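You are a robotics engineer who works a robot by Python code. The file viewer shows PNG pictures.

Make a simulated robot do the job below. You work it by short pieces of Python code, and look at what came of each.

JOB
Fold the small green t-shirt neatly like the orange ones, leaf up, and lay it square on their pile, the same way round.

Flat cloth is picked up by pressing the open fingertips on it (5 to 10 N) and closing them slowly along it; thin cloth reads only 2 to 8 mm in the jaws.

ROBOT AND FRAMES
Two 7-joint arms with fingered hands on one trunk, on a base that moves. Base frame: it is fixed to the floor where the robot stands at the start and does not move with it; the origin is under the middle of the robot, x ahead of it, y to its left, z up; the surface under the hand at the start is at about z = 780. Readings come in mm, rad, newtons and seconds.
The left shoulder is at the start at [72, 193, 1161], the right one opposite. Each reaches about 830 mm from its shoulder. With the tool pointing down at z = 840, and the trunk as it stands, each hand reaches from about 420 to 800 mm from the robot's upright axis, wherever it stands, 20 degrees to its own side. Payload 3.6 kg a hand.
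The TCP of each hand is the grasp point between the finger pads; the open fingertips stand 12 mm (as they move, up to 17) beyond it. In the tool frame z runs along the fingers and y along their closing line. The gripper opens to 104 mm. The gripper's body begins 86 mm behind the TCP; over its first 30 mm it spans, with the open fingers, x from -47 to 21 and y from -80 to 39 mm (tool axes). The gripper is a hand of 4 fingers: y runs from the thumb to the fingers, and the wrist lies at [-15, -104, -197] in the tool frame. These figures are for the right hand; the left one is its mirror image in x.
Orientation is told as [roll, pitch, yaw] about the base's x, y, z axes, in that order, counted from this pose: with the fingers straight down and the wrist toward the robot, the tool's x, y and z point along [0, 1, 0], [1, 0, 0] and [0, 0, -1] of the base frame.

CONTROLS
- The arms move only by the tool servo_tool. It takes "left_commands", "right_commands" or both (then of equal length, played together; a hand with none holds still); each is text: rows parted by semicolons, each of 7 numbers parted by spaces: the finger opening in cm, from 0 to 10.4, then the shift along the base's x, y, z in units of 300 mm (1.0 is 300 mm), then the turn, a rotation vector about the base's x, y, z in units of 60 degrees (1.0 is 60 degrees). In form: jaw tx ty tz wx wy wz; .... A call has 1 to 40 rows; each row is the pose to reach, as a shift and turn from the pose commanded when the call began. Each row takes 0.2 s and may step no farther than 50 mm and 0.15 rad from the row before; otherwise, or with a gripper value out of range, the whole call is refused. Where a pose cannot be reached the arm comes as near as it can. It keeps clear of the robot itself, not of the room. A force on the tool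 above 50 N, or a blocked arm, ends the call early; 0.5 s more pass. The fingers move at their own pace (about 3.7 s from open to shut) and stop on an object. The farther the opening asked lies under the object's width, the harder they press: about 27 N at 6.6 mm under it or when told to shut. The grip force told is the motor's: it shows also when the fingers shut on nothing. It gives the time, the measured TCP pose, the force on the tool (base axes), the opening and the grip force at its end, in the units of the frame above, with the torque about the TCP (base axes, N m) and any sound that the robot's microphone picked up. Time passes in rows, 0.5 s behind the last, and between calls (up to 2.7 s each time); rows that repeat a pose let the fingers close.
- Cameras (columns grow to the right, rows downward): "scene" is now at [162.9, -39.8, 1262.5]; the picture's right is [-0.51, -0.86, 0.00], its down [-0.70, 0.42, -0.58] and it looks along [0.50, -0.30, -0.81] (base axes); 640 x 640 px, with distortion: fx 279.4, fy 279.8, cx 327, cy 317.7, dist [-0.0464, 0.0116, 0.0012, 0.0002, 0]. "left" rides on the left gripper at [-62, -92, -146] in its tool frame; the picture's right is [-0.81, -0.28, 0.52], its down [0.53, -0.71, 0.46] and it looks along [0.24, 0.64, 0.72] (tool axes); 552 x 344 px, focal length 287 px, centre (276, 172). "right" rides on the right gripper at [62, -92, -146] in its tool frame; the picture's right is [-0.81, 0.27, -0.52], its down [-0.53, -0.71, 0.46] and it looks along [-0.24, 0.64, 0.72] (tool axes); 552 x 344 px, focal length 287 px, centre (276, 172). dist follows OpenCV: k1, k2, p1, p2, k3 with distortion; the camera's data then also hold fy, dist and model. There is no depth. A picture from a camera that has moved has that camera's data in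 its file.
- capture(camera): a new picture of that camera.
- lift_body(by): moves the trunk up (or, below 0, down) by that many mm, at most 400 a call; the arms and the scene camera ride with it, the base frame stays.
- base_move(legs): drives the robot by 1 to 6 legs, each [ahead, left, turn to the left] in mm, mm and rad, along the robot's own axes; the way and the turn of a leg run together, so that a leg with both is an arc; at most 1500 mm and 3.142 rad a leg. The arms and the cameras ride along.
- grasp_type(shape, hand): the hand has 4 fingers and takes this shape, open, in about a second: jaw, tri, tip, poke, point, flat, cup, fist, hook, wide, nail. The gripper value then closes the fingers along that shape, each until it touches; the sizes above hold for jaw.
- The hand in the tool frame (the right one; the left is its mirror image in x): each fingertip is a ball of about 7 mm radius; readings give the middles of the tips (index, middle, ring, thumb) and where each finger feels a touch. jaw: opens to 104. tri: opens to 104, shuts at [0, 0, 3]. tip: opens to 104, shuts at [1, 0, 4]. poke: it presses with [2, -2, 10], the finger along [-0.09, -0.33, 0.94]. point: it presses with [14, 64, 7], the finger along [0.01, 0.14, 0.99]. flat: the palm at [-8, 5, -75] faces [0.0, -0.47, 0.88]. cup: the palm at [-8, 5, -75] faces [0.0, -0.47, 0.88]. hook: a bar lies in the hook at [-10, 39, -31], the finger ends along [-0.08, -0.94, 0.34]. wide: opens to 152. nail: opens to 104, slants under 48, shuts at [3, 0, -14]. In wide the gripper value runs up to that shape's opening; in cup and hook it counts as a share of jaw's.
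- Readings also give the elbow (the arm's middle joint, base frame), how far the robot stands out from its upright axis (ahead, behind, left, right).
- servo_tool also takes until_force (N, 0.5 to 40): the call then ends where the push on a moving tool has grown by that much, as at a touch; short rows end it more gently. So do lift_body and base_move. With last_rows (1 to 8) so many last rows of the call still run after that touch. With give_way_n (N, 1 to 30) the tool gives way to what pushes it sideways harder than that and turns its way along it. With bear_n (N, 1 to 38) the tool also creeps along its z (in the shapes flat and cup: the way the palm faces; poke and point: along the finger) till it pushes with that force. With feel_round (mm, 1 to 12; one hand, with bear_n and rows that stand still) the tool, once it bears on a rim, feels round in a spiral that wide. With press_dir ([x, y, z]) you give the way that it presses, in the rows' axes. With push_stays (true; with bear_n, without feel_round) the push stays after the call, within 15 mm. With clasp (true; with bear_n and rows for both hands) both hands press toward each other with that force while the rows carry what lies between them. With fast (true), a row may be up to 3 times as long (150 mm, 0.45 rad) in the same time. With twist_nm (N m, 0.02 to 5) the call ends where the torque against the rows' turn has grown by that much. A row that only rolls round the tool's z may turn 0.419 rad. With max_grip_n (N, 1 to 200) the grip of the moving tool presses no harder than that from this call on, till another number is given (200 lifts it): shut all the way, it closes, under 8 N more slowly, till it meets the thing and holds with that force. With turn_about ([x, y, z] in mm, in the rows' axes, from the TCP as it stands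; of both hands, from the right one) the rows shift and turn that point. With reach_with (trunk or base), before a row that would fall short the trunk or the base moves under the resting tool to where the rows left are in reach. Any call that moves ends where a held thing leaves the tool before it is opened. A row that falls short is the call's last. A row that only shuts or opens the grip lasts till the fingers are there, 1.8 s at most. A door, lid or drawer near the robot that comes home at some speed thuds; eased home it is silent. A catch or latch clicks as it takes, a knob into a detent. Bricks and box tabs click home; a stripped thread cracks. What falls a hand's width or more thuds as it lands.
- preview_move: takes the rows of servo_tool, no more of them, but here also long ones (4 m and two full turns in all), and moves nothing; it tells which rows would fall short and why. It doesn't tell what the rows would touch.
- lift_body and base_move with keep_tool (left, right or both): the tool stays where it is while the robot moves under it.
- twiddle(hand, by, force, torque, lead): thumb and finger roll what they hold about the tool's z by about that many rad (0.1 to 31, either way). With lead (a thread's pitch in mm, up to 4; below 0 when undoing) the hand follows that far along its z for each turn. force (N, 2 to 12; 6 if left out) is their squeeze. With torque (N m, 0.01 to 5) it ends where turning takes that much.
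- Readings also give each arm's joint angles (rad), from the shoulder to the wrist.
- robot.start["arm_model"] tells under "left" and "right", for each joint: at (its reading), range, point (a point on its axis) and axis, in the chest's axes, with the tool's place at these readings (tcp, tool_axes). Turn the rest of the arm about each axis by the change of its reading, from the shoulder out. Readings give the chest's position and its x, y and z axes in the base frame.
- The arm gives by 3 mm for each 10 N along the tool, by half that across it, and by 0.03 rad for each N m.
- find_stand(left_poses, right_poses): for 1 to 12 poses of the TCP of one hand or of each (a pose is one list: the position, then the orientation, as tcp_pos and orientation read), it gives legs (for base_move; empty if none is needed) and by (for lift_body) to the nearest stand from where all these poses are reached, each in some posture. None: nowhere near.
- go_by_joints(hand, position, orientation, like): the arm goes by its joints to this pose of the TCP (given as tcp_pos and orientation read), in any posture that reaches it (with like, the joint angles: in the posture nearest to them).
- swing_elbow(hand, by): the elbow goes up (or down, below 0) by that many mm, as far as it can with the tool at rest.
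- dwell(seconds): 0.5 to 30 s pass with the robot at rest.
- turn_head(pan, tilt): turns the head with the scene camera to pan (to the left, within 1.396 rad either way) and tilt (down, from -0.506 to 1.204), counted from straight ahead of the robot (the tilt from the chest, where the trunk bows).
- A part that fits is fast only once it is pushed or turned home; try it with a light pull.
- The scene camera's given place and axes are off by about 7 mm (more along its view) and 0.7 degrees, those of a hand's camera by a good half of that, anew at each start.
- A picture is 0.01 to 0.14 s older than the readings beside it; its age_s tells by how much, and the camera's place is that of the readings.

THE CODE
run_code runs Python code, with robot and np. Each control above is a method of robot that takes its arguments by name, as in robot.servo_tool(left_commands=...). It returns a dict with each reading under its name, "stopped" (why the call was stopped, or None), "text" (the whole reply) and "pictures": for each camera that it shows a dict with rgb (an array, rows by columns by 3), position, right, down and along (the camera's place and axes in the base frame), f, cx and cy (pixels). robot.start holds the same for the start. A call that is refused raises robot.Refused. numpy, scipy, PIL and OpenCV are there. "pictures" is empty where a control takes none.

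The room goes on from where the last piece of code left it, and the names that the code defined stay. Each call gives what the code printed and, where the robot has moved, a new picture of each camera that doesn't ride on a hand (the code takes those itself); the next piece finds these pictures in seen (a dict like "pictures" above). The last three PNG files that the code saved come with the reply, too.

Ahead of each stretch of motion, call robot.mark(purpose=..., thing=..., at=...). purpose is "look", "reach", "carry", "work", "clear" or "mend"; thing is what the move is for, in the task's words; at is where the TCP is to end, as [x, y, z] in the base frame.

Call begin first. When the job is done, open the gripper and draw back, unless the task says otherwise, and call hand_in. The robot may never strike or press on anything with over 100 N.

Request:
begin()

```text
The code runs in /workdir/runs/start0.
time_s: 0.0
left_tcp_pos: [581.9, -7.1, 1064.2]
left_orientation: [0.0, 0.0, 0.0]
left_force: [0.0, 0.0, 0.0]
left_wrist_torque: [0.0, 0.0, 0.0]
left_width: 103.8
left_grip_force: 0.1
left_shape: jaw
left_fingertips: [[-6.8, 57.7, 3.0], [10.8, 58.5, 3.2], [28.3, 60.2, 0.3], [0.0, -59.2, 2.7]]
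left_joint angles: [1.667, 0.03, -0.658, 1.616, 0.365, -2.0, 0.738]
left_elbow: [368.0, 184.0, 1060.0]
right_tcp_pos: [403.1, -450.9, 996.5]
right_orientation: [0.0, 0.0, 0.0]
right_force: [0.0, 0.0, 0.0]
right_wrist_torque: [0.0, 0.0, 0.0]
right_width: 103.8
right_grip_force: 0.1
right_shape: jaw
right_fingertips: [[6.0, 57.7, 2.2], [-11.5, 59.4, 3.9], [-27.9, 58.2, 0.5], [-0.3, -58.7, 1.6]]
right_joint angles: [0.555, 2.4, -0.689, 2.072, -0.463, 0.178, 2.634]
right_elbow: [82.0, -417.0, 1380.0]
trunk travel left (down, up): [-395.0, 141.0]
robot x, y, heading: [-1.9, 1.2, -0.005]
stands out: [660.0, 260.0, 260.0, 540.0]
chest position: [54.1, 0.0, 1171.0]
chest axes: [[0.8775, 0.0, -0.4796], [0.0, 1.0, 0.0], [0.4796, 0.0, 0.8775]]
head pan, tilt: [-0.541, 0.953]
at 0 s; pictures: scene
```

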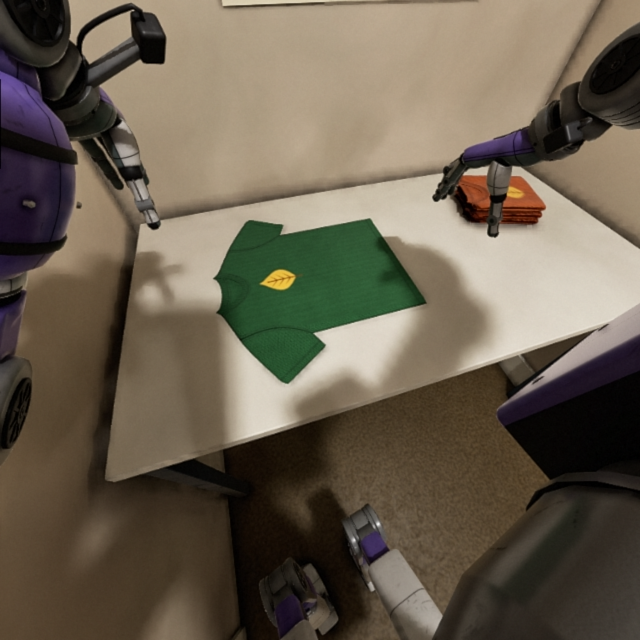

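```python
import numpy as np, cv2, json
from PIL import Image
print(robot.start.keys())
print(robot.start['arm_model'])
for k,v in robot.start['pictures'].items():
    print(k,{a:b for a,b in v.items() if a!='rgb'})
pics={}
for c in ['scene','left','right']:
    r=robot.capture(camera=c)
    p=r['pictures'][c]; pics[c]=p
    print(c,{a:b for a,b in p.items() if a!='rgb'})
Image.fromarray(pics['scene']['rgb']).crop((90,130,640,500)).resize((1650,1110),Image.LANCZOS).save('s.png')
Image.fromarray(pics['left']['rgb']).resize((1104,688),Image.LANCZOS).save('l.png')
Image.fromarray(pics['right']['rgb']).resize((1104,688),Image.LANCZOS).save('r.png')
```

```text
dict_keys(['stopped', 'text', 'time_s', 'left_tcp_pos', 'left_orientation', 'left_force', 'left_wrist_torque', 'left_width', 'left_grip_force', 'left_shape', 'left_fingertips', 'left_joint angles', 'left_elbow', 'right_tcp_pos', 'right_orientation', 'right_force', 'right_wrist_torque', 'right_width', 'right_grip_force', 'right_shape', 'right_fingertips', 'right_joint angles', 'right_elbow', 'trunk travel left (down, up)', 'robot x, y, heading', 'stands out', 'chest position', 'chest axes', 'head pan, tilt', 'pictures', 'arm_model'])
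{'left': {'at': [1.66644, 0.02967, -0.65781, 1.61617, 0.36512, -2.00102, 0.73862], 'range': [[-1.15192, 2.96706], [-0.40143, 2.56563], [-2.56563, 2.56563], [0.03491, 2.51327], [-2.86234, 2.86234], [-2.00713, 2.00713], [-3.00197, 3.00197]], 'point': [[20.0, 124.6, 0.0], [20.0, 192.6, 0.0], [113.1, 195.4, 8.9], [328.8, 184.0, 52.8], [348.2, 127.7, 128.9], [328.1, 7.9, 282.5], [378.2, 7.9, 259.9]], 'axis': [[0.0, -1.0, 0.0], [-0.0956, 0.0, 0.9954], [-0.995, -0.0297, -0.0955], [0.0818, -0.791, -0.6063], [0.1027, 0.6118, -0.7843], [-0.2776, -0.7395, -0.6132], [-0.911, 0.0, 0.4124]], 'slides': [False, False, False, False, False, False, False], 'tcp': [514.3, -7.1, 159.5], 'tool_axes': [[0.0, 1.0, -0.0002], [0.8776, 0.0002, 0.4794], [0.4794, -0.0002, -0.8776]]}, 'right': {'at': [0.55554, 2.3993, -0.68888, 2.07153, -0.46234, 0.17855, 2.6344], 'range': [[-1.15192, 2.96706], [-0.40143, 2.56563], [-2.56563, 2.56563], [0.03491, 2.51327], [-2.86234, 2.86234], [-2.00713, 2.00713], [-3.00197, 3.00197]], 'point': [[20.0, -124.6, 0.0], [20.0, -192.6, 0.0], [-16.4, -255.9, 58.6], [-75.5, -417.2, 196.6], [15.4, -449.0, 188.9], [203.6, -465.9, 137.2], [253.7, -465.9, 114.6]], 'axis': [[0.0, -1.0, 0.0], [-0.8496, 0.0, -0.5274], [-0.3886, -0.676, 0.6261], [0.265, 0.5688, 0.7786], [0.9607, -0.0865, -0.2638], [0.2002, 0.8739, 0.4429], [0.9113, -0.0002, -0.4117]], 'slides': [False, False, False, False, False, False, False], 'tcp': [389.9, -451.0, 14.3], 'tool_axes': [[0.0003, 1.0, 0.0002], [0.8773, -0.0004, 0.48], [0.48, 0.0001, -0.8773]]}}
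scene {'position': array([ 162.9,  -39.8, 1262.5]), 'right': array([-0.5149, -0.8572,  0.    ]), 'down': array([-0.6985,  0.4195, -0.5798]), 'along': array([ 0.497 , -0.2985, -0.8148]), 'f': 279.4, 'cx': 327.0, 'cy': 317.7, 'fy': 279.8, 'dist': array([-0.0464,  0.0116,  0.0012,  0.0002,  0.    ]), 'model': 'radial', 'age_s': 0.044}
right {'position': array([ 311.6, -388.3, 1142.8]), 'right': array([ 0.2737, -0.8102,  0.5183]), 'down': array([-0.7143, -0.5321, -0.4545]), 'along': array([ 0.6441, -0.2457, -0.7244]), 'f': 286.8, 'cx': 276.0, 'cy': 172.0, 'age_s': 0.023}
left {'position': array([ 491. ,  -70. , 1210.8]), 'right': array([-0.2768, -0.8108, -0.5158]), 'down': array([-0.7131,  0.5331, -0.4554]), 'along': array([ 0.6441,  0.2417, -0.7257]), 'f': 286.8, 'cx': 276.0, 'cy': 172.0, 'age_s': 0.026}
scene {'position': array([ 162.9,  -39.8, 1262.5]), 'right': array([-0.5149, -0.8572,  0.    ]), 'down': array([-0.6985,  0.4195, -0.5798]), 'along': array([ 0.497 , -0.2985, -0.8148]), 'f': 279.4, 'cx': 327.0, 'cy': 317.7, 'fy': 279.8, 'dist': array([-0.0464,  0.0116,  0.0012,  0.0002,  0.    ]), 'model': 'radial', 'age_s': 0.044}
left {'position': array([ 491. ,  -70. , 1210.8]), 'right': array([-0.2768, -0.8108, -0.5158]), 'down': array([-0.7131,  0.5331, -0.4554]), 'along': array([ 0.6441,  0.2417, -0.7257]), 'f': 286.8, 'cx': 276.0, 'cy': 172.0, 'age_s': 0.026}
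right {'position': array([ 311.6, -388.3, 1142.8]), 'right': array([ 0.2737, -0.8102,  0.5183]), 'down': array([-0.7143, -0.5321, -0.4545]), 'along': array([ 0.6441, -0.2457, -0.7244]), 'f': 286.8, 'cx': 276.0, 'cy': 172.0, 'age_s': 0.023}
at 0 s; pictures: s.png, l.png, r.png
```

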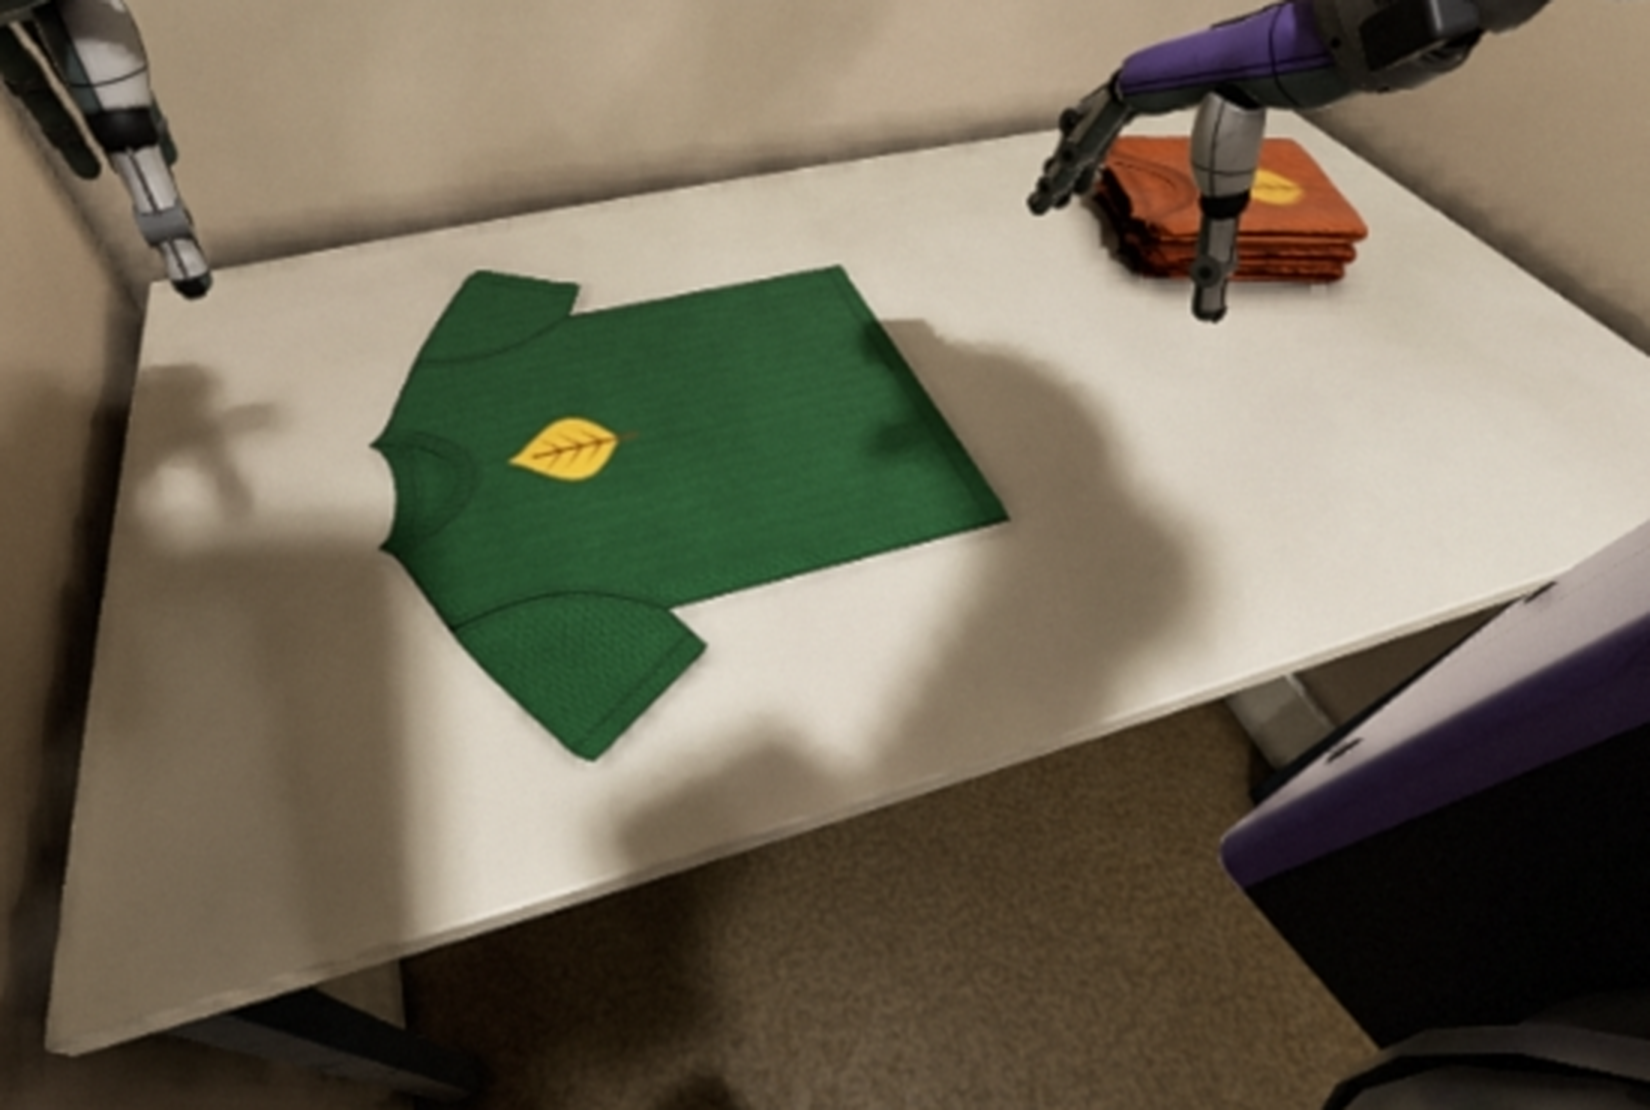

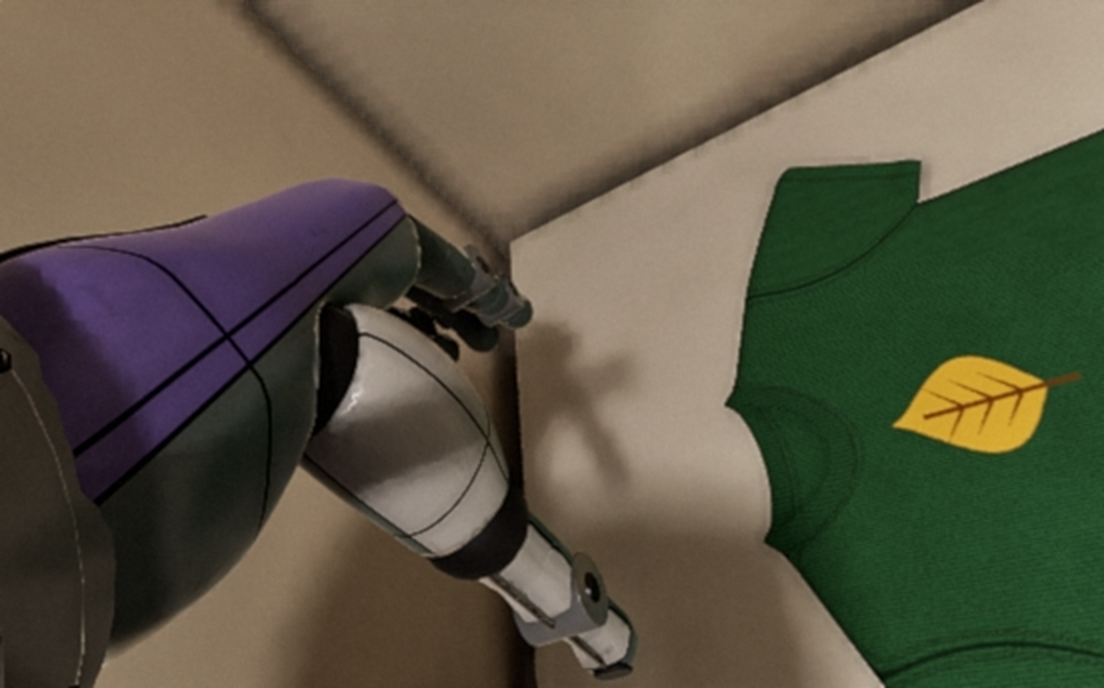

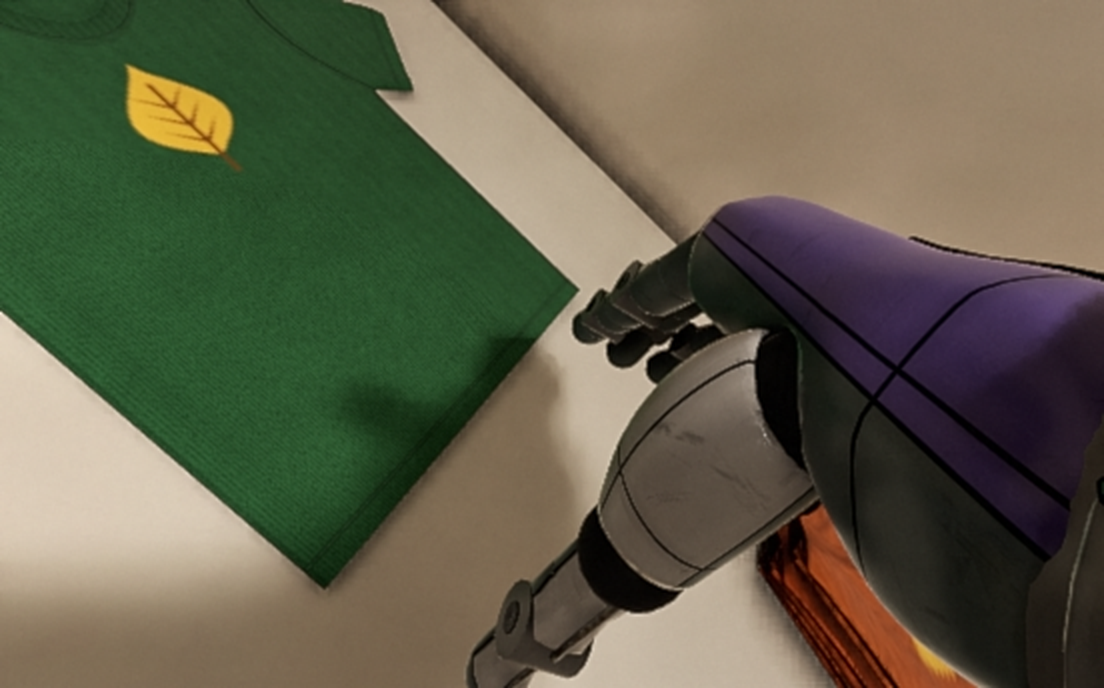

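```python
def proj(p,P):
    P=np.asarray(P,float); d=P-np.asarray(p['position'])
    x=d@np.asarray(p['right']); y=d@np.asarray(p['down']); z=d@np.asarray(p['along'])
    z=np.where(z>1,z,np.nan)
    x=x/z;y=y/z
    if p.get('dist') is not None:
        k1,k2,p1,p2,k3=p['dist']; r2=x*x+y*y; s=1+k1*r2+k2*r2**2+k3*r2**3
        x,y=x*s+2*p1*x*y+p2*(r2+2*x*x), y*s+p1*(r2+2*y*y)+2*p2*x*y
    return np.stack([p['f']*x+p['cx'],p.get('fy',p['f'])*y+p['cy']],-1)
def ray(p,u,v):
    if p.get('dist') is not None:
        K=np.array([[p['f'],0,p['cx']],[0,p['fy'],p['cy']],[0,0,1.]])
        x,y=cv2.undistortPoints(np.array([[[u,v]]],float),K,np.array(p['dist'],float))[0,0]
    else: x,y=(u-p['cx'])/p['f'],(v-p['cy'])/p['f']
    d=x*np.asarray(p['right'])+y*np.asarray(p['down'])+np.asarray(p['along'])
    return np.asarray(p['position'],float),d/np.linalg.norm(d)
def onz(p,u,v,z=780):
    o,d=ray(p,u,v); return o+d*(z-o[2])/d[2]
def tri(obs):
    A=np.zeros((3,3));b=np.zeros(3)
    for p,u,v in obs:
        o,d=ray(p,u,v);M=np.eye(3)-np.outer(d,d);A+=M;b+=M@o
    X=np.linalg.solve(A,b)
    return X,[float(np.linalg.norm(np.cross(X-ray(p,u,v)[0],ray(p,u,v)[1]))) for p,u,v in obs]
def ortho(p,z=780,xr=(200,1000),yr=(-1200,250),s=1.0,grid=100,name=None):
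    xs=np.arange(xr[1],xr[0],-1/s); ys=np.arange(yr[1],yr[0],-1/s)
    Y,X=np.meshgrid(ys,xs); P=np.stack([X,Y,np.full_like(X,z)],-1)
    uv=np.nan_to_num(proj(p,P),nan=-10).astype(np.float32)
    im=cv2.remap(p['rgb'],uv[...,0],uv[...,1],cv2.INTER_CUBIC)
    if grid:
        ov=im.copy()
        for x in range(int(np.ceil(xr[0]/grid))*grid,xr[1]+1,grid):
            r=int(round((xr[1]-x)*s)); cv2.line(ov,(0,r),(im.shape[1],r),(0,200,255),1); cv2.putText(im,str(x),(2,r-2),0,0.45,(0,0,255),1);cv2.putText(ov,str(x),(2,r-2),0,0.45,(0,0,255),1)
        for y in range(int(np.ceil(yr[0]/grid))*grid,yr[1]+1,grid):
            c=int(round((yr[1]-y)*s)); cv2.line(ov,(c,0),(c,im.shape[0]),(0,200,255),1); cv2.putText(im,str(y),(c+2,12),0,0.45,(0,0,255),1);cv2.putText(ov,str(y),(c+2,12),0,0.45,(0,0,255),1)
        im=cv2.addWeighted(im,0.65,ov,0.35,0)
    if name: Image.fromarray(im).save(name)
    return im
ortho(pics['scene'],name='o1.png')
a=ortho(pics['left'],yr=(-700,250)); b=ortho(pics['right'],yr=(-1000,0))
Image.fromarray(np.hstack([a,b])).save('o2.png')
Image.fromarray(pics['scene']['rgb']).crop((420,150,580,250)).resize((1440,900),Image.BICUBIC).save('p.png')
S=pics['scene'];L=pics['left'];R=pics['right']
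def sc(u,v): return (S,90+(u+.5)/3-.5,130+(v+.5)/3-.5)
def h(p,u,v): return (p,(u+.5)/2-.5,(v+.5)/2-.5)
print('leaf tip',tri([sc(509,461),h(L,892,426),h(R,126,64)]))
print('stem',tri([sc(637,435),h(L,1081,376),h(R,241,169)]))
print('far sleeve low',tri([sc(580,284),h(L,921,160),h(R,413,91)]))
print('far armpit',tri([sc(572,314),h(L,918,203),h(R,375,90)]))
print('far hem',tri([sc(841,265),h(R,579,290)]))
print('near hem',tri([sc(1010,519),h(R,326,589)]))
print('neck far',tri([sc(370,444),h(L,725,404)]))
print('neck near',tri([sc(380,547),h(L,765,541)]))
print('table corner',tri([sc(150,283),h(L,511,241)]))
```

```text
leaf tip (array([ 639.64683091, -133.59767181,  770.51893395]), [5.756574703105565, 3.7389900163254444, 3.5820570819932938])
stem (array([ 614.29191158, -237.54989889,  769.35347072]), [6.8036391048942395, 4.257584246492087, 4.296161106193393])
far sleeve low (array([ 821.63670839, -284.03816458,  769.52712999]), [7.107638581440776, 5.770008763060144, 3.086862954240986])
far armpit (array([ 789.19624683, -258.75194386,  766.3434865 ]), [7.795643684906813, 4.86822745406797, 4.032088217154493])
far hem (array([ 717.80058088, -519.91416373,  766.55498639]), [5.773557173596089, 5.773557173595927])
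near hem (array([ 388.60121254, -440.5639181 ,  761.95655444]), [1.6022620912315997, 1.6022620912315493])
neck far (array([734.27971679, -43.81003849, 746.95797288]), [0.3843963903858552, 0.3843963903858359])
neck near (array([617.73594281, -17.41132134, 753.27200638]), [0.27435705913764924, 0.2743570591376823])
table corner (array([1134.78680873,   93.24697708,  716.43820253]), [3.2138782700811857, 3.2138782700811723])
at 0 s; pictures: o1.png, o2.png, p.png
```

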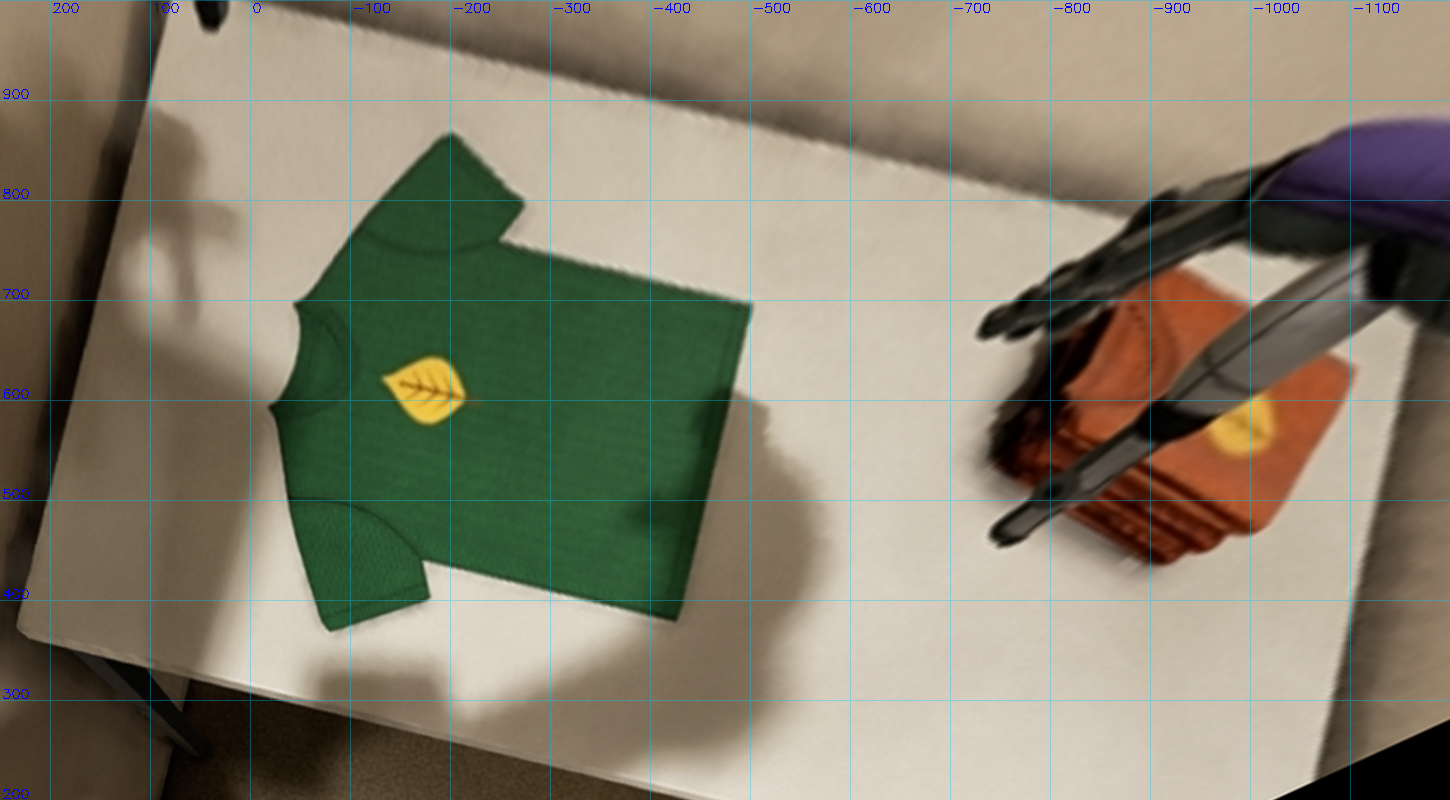

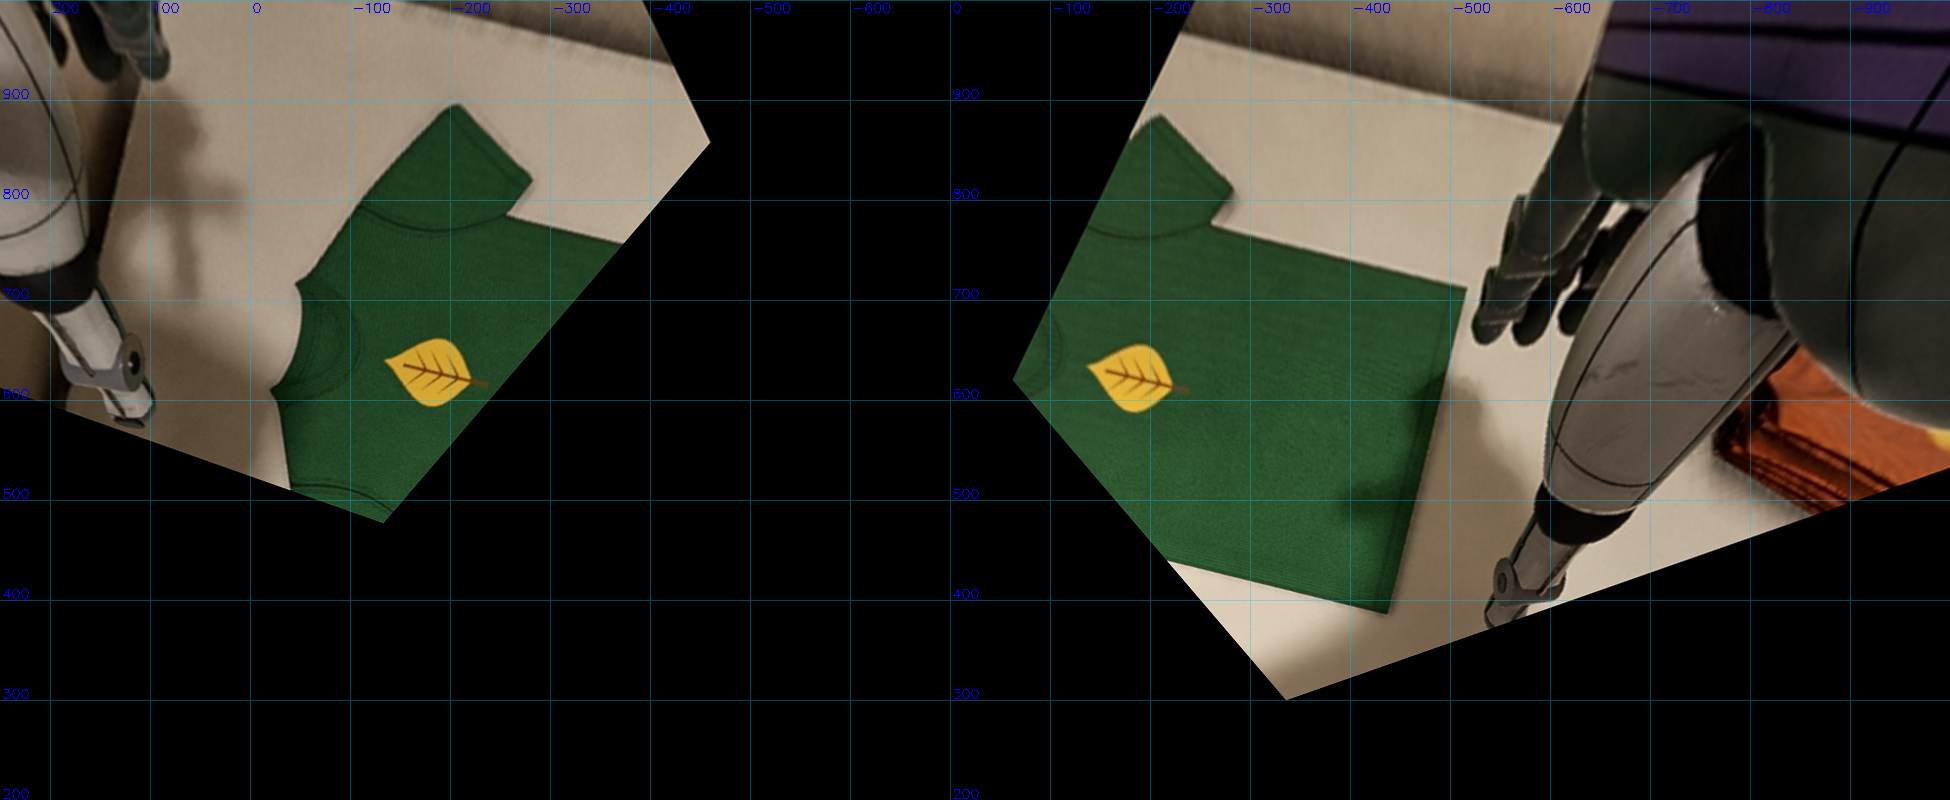

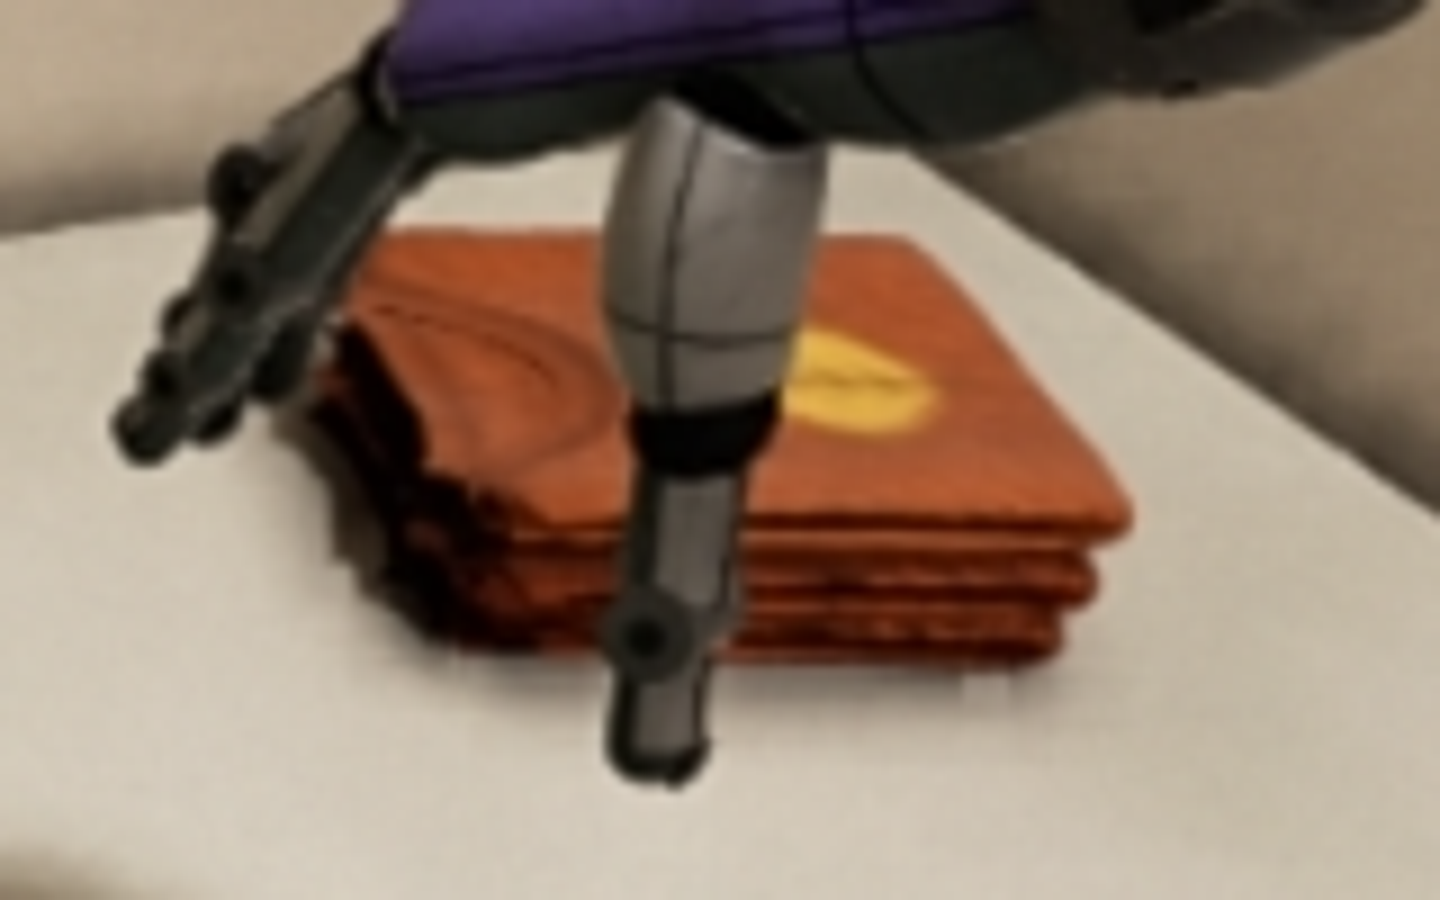

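```python
from scipy.optimize import least_squares
from scipy.spatial.transform import Rotation as Rot
def avg(cam,n=6):
    ps=[robot.capture(camera=cam)['pictures'][cam] for _ in range(n)]
    p=dict(ps[-1]); p['rgb']=np.mean([q['rgb'].astype(float) for q in ps],0).round().astype(np.uint8); return p
S=avg('scene');L=avg('left');R=avg('right')
S0,L0,R0=S,L,R
obs={'leaf':[sc(509,461),h(L,892,426),h(R,126,64)],'stem':[sc(637,435),h(L,1081,376),h(R,241,169)],
'fsl':[sc(580,284),h(L,921,160),h(R,413,91)],'farm':[sc(572,314),h(L,918,203),h(R,375,90)],
'fhem':[sc(841,265),h(R,579,290)],'nhem':[sc(1010,519),h(R,326,589)],'fneck':[sc(370,444),h(L,725,404)],'nneck':[sc(380,547),h(L,765,541)],
'ftip':[sc(474,269),h(L,783,168),h(R,381,11)],'corner':[sc(150,283),h(L,511,241)]}
def adj(p,d):
    q=dict(p);Rm=Rot.from_rotvec(d[3:]).as_matrix()
    q['position']=np.asarray(p['position'])+d[:3]
    for k in('right','down','along'): q[k]=Rm@np.asarray(p[k])
    return q
cams=[S,L,R]; names=list(obs)
def ci(p): return [i for i,c in enumerate(cams) if np.allclose(c['position'],p['position'])][0]
def res(x):
    cs=[adj(c,x[6*i:6*i+6]) for i,c in enumerate(cams)]; z=x[18]; r=[]
    for j,n in enumerate(names):
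        P=np.r_[x[19+2*j:21+2*j],z-(2 if n=='corner' else 0)]
        for p,u,v in obs[n]: r+=list((proj(cs[ci(p)],P)-[u,v])/0.6)
    for i,s in enumerate([1,.55,.55]): r+=list(x[6*i:6*i+3]/(5*s))+list(x[6*i+3:6*i+6]/(0.008*s))
    r.append((z-782)/4); return r
x0=np.r_[np.zeros(18),782,np.concatenate([onz(*obs[n][-1])[:2] for n in names])]
so=least_squares(res,x0); x=so.x
np.set_printoptions(precision=3,suppress=True,linewidth=170)
print(so.cost,x[:18].reshape(3,6),x[18])
PT={n:x[19+2*j:21+2*j] for j,n in enumerate(names)}
Sa,La,Ra=[adj(c,x[6*i:6*i+6]) for i,c in enumerate(cams)]
for n,(u,v) in {'ntip':(588,764),'nsl':(708,647),'narm':(671,609),'nsh':(455,632),'fsh':(415,360),'tblNL':(46,1043),'tblN2':(1530,590),'tblFR':(1290,112),'tblR':(1648,352)}.items():
    PT[n]=onz(Sa,*sc(u,v)[1:],z=x[18])[:2]
d=PT['fhem']-PT['nhem']; print('hem angle',np.degrees(np.arctan2(d[1],d[0])))
d=(PT['fneck']+PT['nneck'])/2-(PT['fhem']+PT['nhem'])/2; TH=np.arctan2(d[1],d[0])-np.pi/2; print('axis',np.degrees(TH))
U=np.array([np.cos(TH),np.sin(TH)]);V=np.array([-np.sin(TH),np.cos(TH)])
for n,p in PT.items(): print(n,p.round(0),'uv',round(p@U),round(p@V))
def pp(u,v): return 420+(u+.5)/9-.5,150+(v+.5)/9-.5
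for z in (820,830,840,850):
    c=[onz(Sa,*pp(*q),z=z) for q in [(385,230),(912,236),(1135,515),(490,520)]]
    print(z,[q[:2].round() for q in c],'w',np.linalg.norm(c[1]-c[2]).round(),'len',np.linalg.norm(c[0]-c[1]).round(),np.linalg.norm(c[2]-c[3]).round())
print('bottom',onz(Sa,*pp(1060,660),z=780),onz(Sa,*pp(440,648),z=780))
for q in [(225,460),(243,620),(365,540),(290,590),(500,365),(540,380),(240,490)]:
    P=onz(Sa,*q,z=0); print('floor',q,P.round(),round(P[:2]@U),round(P[:2]@V))
ortho(Sa,z=838,xr=(400,800),yr=(-1100,-600),s=2.5,grid=50,name='p.png')
Image.fromarray((255*(S['rgb']/255.)**0.6).astype(np.uint8)).resize((1280,1280),Image.BICUBIC).save('s.png')
Image.fromarray((255*(R['rgb']/255.)**0.6).astype(np.uint8)).crop((350,230,530,344)).resize((1260,798),Image.BICUBIC).save('r.png')
```

```text
8.716042814134472 [[ 1.863 -0.221  5.231 -0.004 -0.009  0.   ]
 [-0.926 -0.67  -0.509 -0.     0.002 -0.   ]
 [ 0.362  0.737 -0.195  0.    -0.005  0.   ]] 780.1428300578015
hem angle -13.752372990085693
axis -13.894577856399875
leaf [ 638. -135.] uv 651 22
stem [ 612. -238.] uv 651 -84
fsl [ 817. -283.] uv 861 -79
farm [ 782. -257.] uv 821 -62
fhem [ 715. -516.] uv 818 -330
nhem [ 389. -437.] uv 482 -330
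fneck [715. -46.] uv 705 127
nneck [608. -21.] uv 595 126
ftip [ 896. -205.] uv 919 16
corner [1052.   75.] uv 1003 326
ntip [378. -79.] uv 386 14
nsl [ 411. -184.] uv 444 -80
narm [ 451. -178.] uv 480 -65
nsh [510. -42.] uv 505 81
fsh [ 795. -112.] uv 799 83
tblNL [384. 234.] uv 317 319
tblN2 [ 143. -721.] uv 312 -665
tblFR [  695. -1197.] uv 962 -995
tblR [  231. -1094.] uv 487 -1006
820 [array([ 709., -881.]), array([  611., -1052.]), array([ 459., -958.]), array([ 562., -767.])] w 179.0 len 198.0 217.0
830 [array([ 697., -862.]), array([  601., -1030.]), array([ 452., -937.]), array([ 553., -751.])] w 175.0 len 193.0 212.0
840 [array([ 685., -843.]), array([  591., -1007.]), array([ 446., -917.]), array([ 544., -734.])] w 171.0 len 189.0 207.0
850 [array([ 673., -824.]), array([ 581., -984.]), array([ 439., -896.]), array([ 535., -718.])] w 167.0 len 185.0 202.0
bottom [ 445.978 -937.281  780.   ] [ 554.372 -758.457  780.   ]
floor (225, 460) [549. 224.   0.] 480 349
floor (243, 620) [ 67. 335.   0.] -15 341
floor (365, 540) [  36. -121.    0.] 64 -109
floor (290, 590) [ 54. 172.   0.] 11 180
floor (500, 365) [  250. -1113.     0.] 510 -1020
floor (540, 380) [   90. -1219.     0.] 380 -1162
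floor (240, 490) [416. 209.   0.] 353 303
at 0 s; pictures: p.png, s.png, r.png
```

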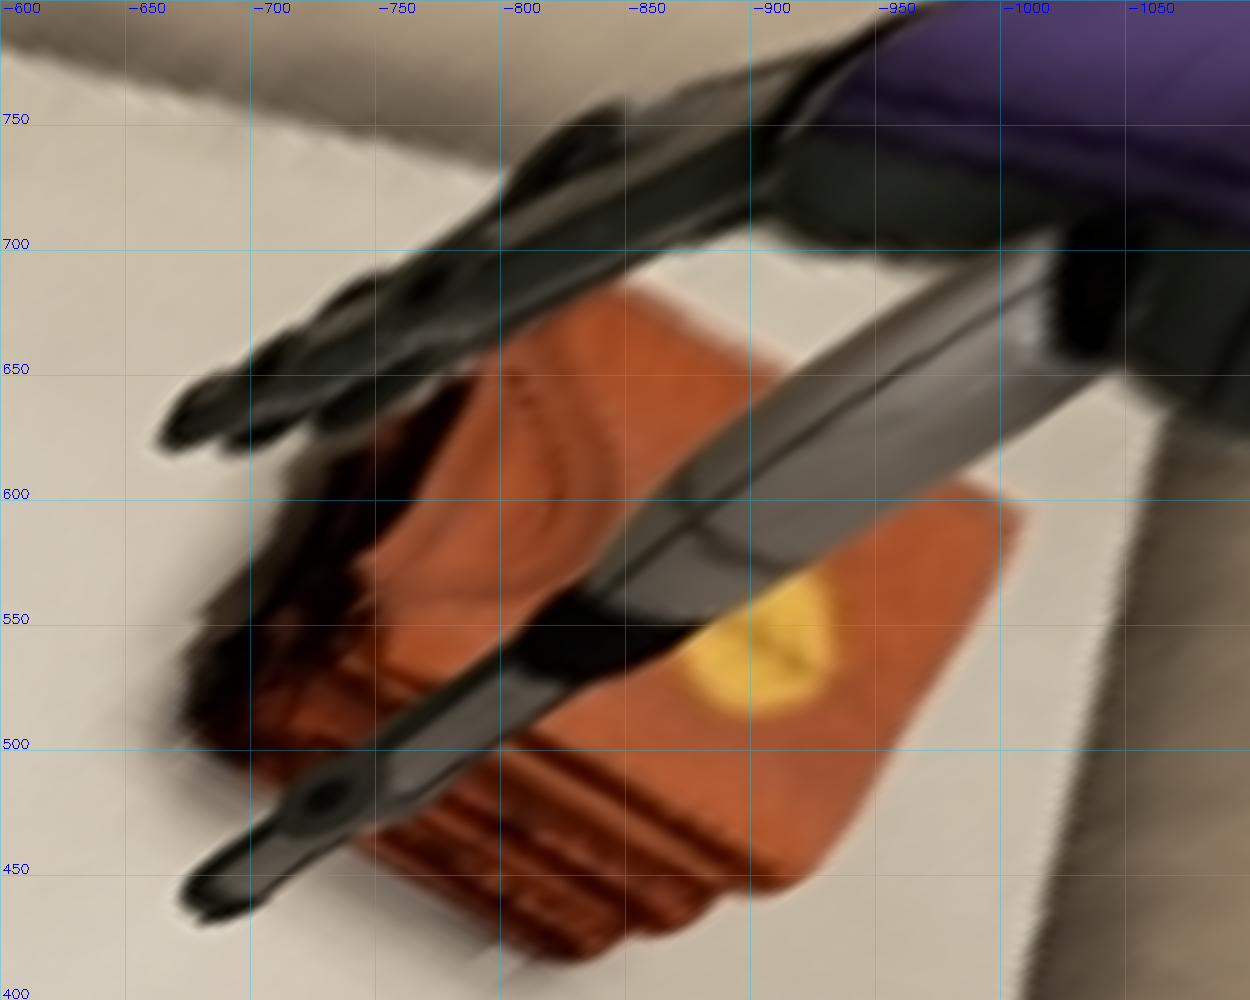

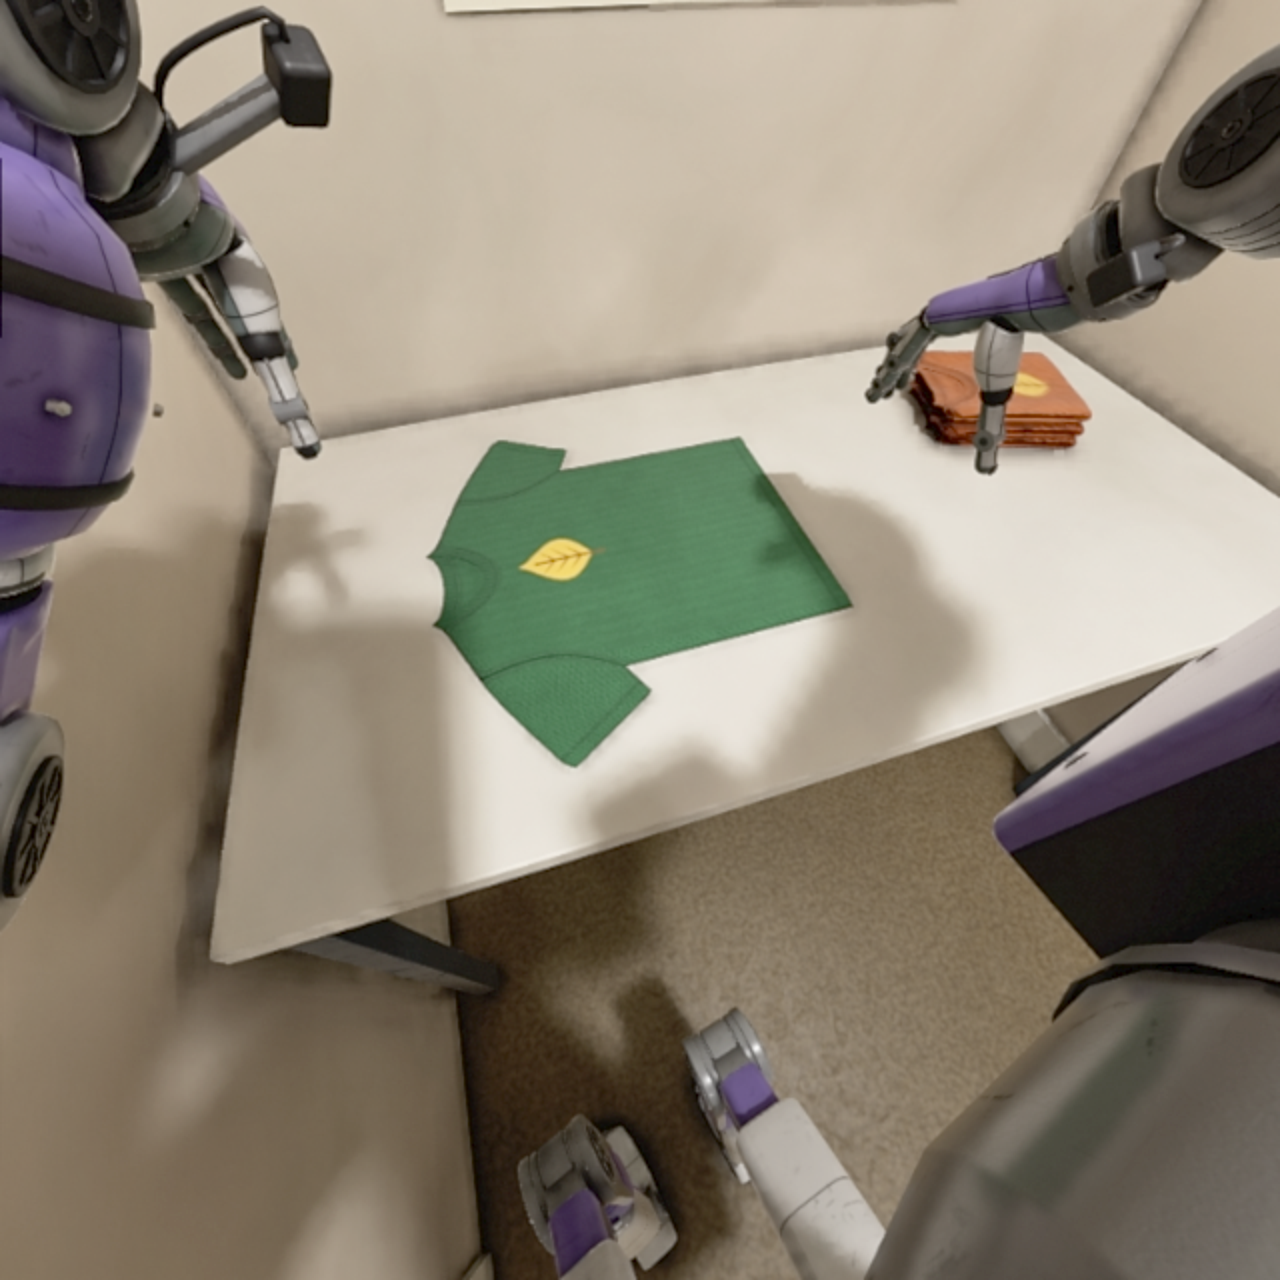

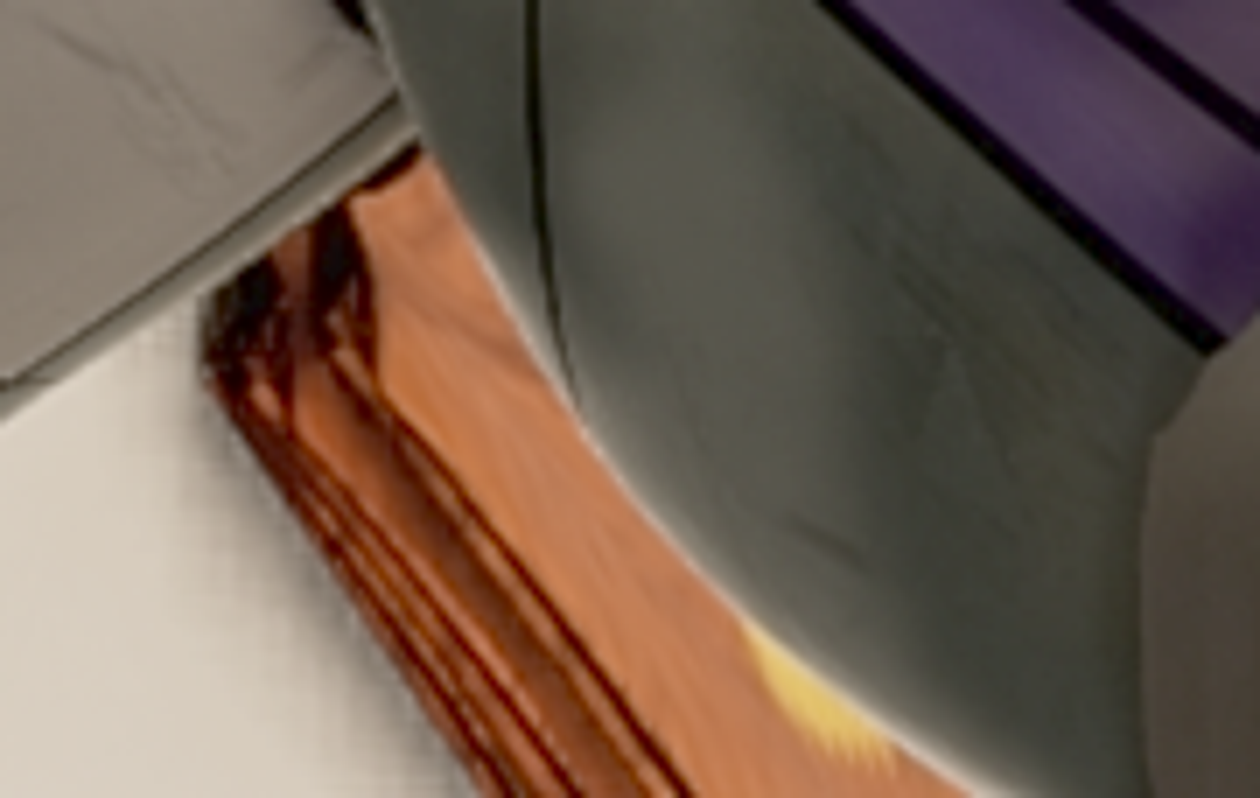

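```python
R0m=np.array([[0,1,0],[1,0,0],[0,0,-1.]]).T
def W(u,v,z): return np.r_[u*U+v*V,z]
def uv(P): P=np.asarray(P); return np.array([P[:2]@U,P[:2]@V,P[2]]) if len(P)>2 else np.array([P@U,P@V])
def pose(u,v,z,yaw=0): return list(W(u,v,z))+[0,0,float(TH+np.radians(yaw))]
r=robot.find_stand(left_poses=[pose(742,78,790),pose(570,78,965),pose(560,78,790)],right_poses=[pose(742,-305,790),pose(570,-305,965),pose(560,-305,790)]); print(r['text'])
r=robot.find_stand(left_poses=[pose(716,-100,790,-90),pose(716,-100,1080,-90)],right_poses=[pose(586,-100,790,90),pose(586,-100,1080,90)]); print(r['text'])
r=robot.find_stand(left_poses=[pose(805,-820,845,-106),pose(745,-610,1080,-106)],right_poses=[pose(680,-785,845,74),pose(620,-575,1080,74)]); print(r['text'])
r=robot.find_stand(left_poses=[pose(805,-820,845,-106),pose(745,-610,1080,-106)],right_poses=[pose(680,-785,845,-106),pose(620,-575,1080,-106)]); print(r['text'])
AM=robot.start['arm_model']
def fk(side,q):
    m=AM[side]; Rm=np.eye(3); t=np.zeros(3); pts=[]
    for i in range(7):
        p=Rm@np.array(m['point'][i])+t; a=Rm@np.array(m['axis'][i]); a/=np.linalg.norm(a); pts.append(p)
        Ri=Rot.from_rotvec(a*(q[i]-m['at'][i])).as_matrix(); Rm=Ri@Rm; t=Ri@(t-p)+p
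    return np.array(pts),Rm@np.array(m['tcp'])+t,Rm@np.array(m['tool_axes']).T
def chest(ub,vb,hd,cx=54.1,cz=1171,pitch=0.5):
    Rz=Rot.from_euler('z',TH+np.radians(hd)).as_matrix()
    return W(ub,vb,0)+Rz@[cx,0,cz], Rz@Rot.from_euler('y',pitch).as_matrix()
def ik_all(side,P,Rt,ch,n=40,seed=0):
    c,Rc=ch; m=AM[side]; lo,hi=np.array(m['range']).T; rng=np.random.default_rng(seed); out=[]
    def f(q):
        _,t,Rm=fk(side,q); return np.r_[(c+Rc@t-P)/200,Rot.from_matrix(Rc@Rm@Rt.T).as_rotvec()]
    for _ in range(n):
        s=least_squares(f,rng.uniform(lo,hi),bounds=(lo,hi),max_nfev=40)
        if s.cost<1e-5:
            pts=fk(side,s.x)[0]@Rc.T+c; out.append((s.x,uv(pts[3]),uv(pts[5])))
    return out
def Ry(yaw): return Rot.from_euler('z',TH+np.radians(yaw)).as_matrix()@R0m
for side,P,yaw in [('left',W(742,78,790),0),('left',W(570,78,965),0),('left',W(716,-100,790),-90),('right',W(586,-100,1080),90)]:
    o=ik_all(side,P,Ry(yaw),chest(120,-112,0),n=8); print(side,uv(P),yaw)
    for q,e,w in o: print('  ',q.round(2),e.round(),w.round())
```

```text
legs: [[150.0, 0.0, 0.0]]
by: -100.0
legs: [[225.0, -225.0, 0.0]]
by: 0.0
legs: [[75.0, -675.0, 0.0], [0.0, 0.0, -0.524]]
by: -100.0
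legs: [[150.0, -675.0, 0.0], [0.0, 0.0, -0.262]]
by: 0.0
left [742.  78. 790.] 0
left [570.  78. 965.] 0
   [-0.02  2.56  0.27  2.39  0.87 -0.63  1.94] [ 347.  246. 1378.] [ 466.   93. 1162.]
   [ 1.54  1.09 -0.96  2.39  0.89 -1.58  1.14] [ 343.  345. 1091.] [ 466.   93. 1162.]
   [-0.3   2.17  0.69  2.39 -2.15  1.01 -1.59] [ 344.  329. 1278.] [ 466.   93. 1162.]
left [ 716. -100.  790.] -90
   [ 2.07 -0.4   2.45  0.83 -1.57 -1.21 -2.11] [ 486.  -24. 1137.] [732.   5. 987.]
   [ 1.48  0.16 -0.81  0.84 -1.82  1.32  1.94] [ 462.  109. 1006.] [731.   4. 987.]
right [ 586. -100. 1080.] 90
   [ 2.96  0.31 -2.46  1.71 -0.02  0.75  1.94] [ 399. -382. 1383.] [ 601. -205. 1277.]
   [ 1.99  0.51 -1.08  1.72 -1.35  1.42  2.79] [ 477. -434. 1151.] [ 601. -205. 1277.]
at 0 s; pictures: scene
```

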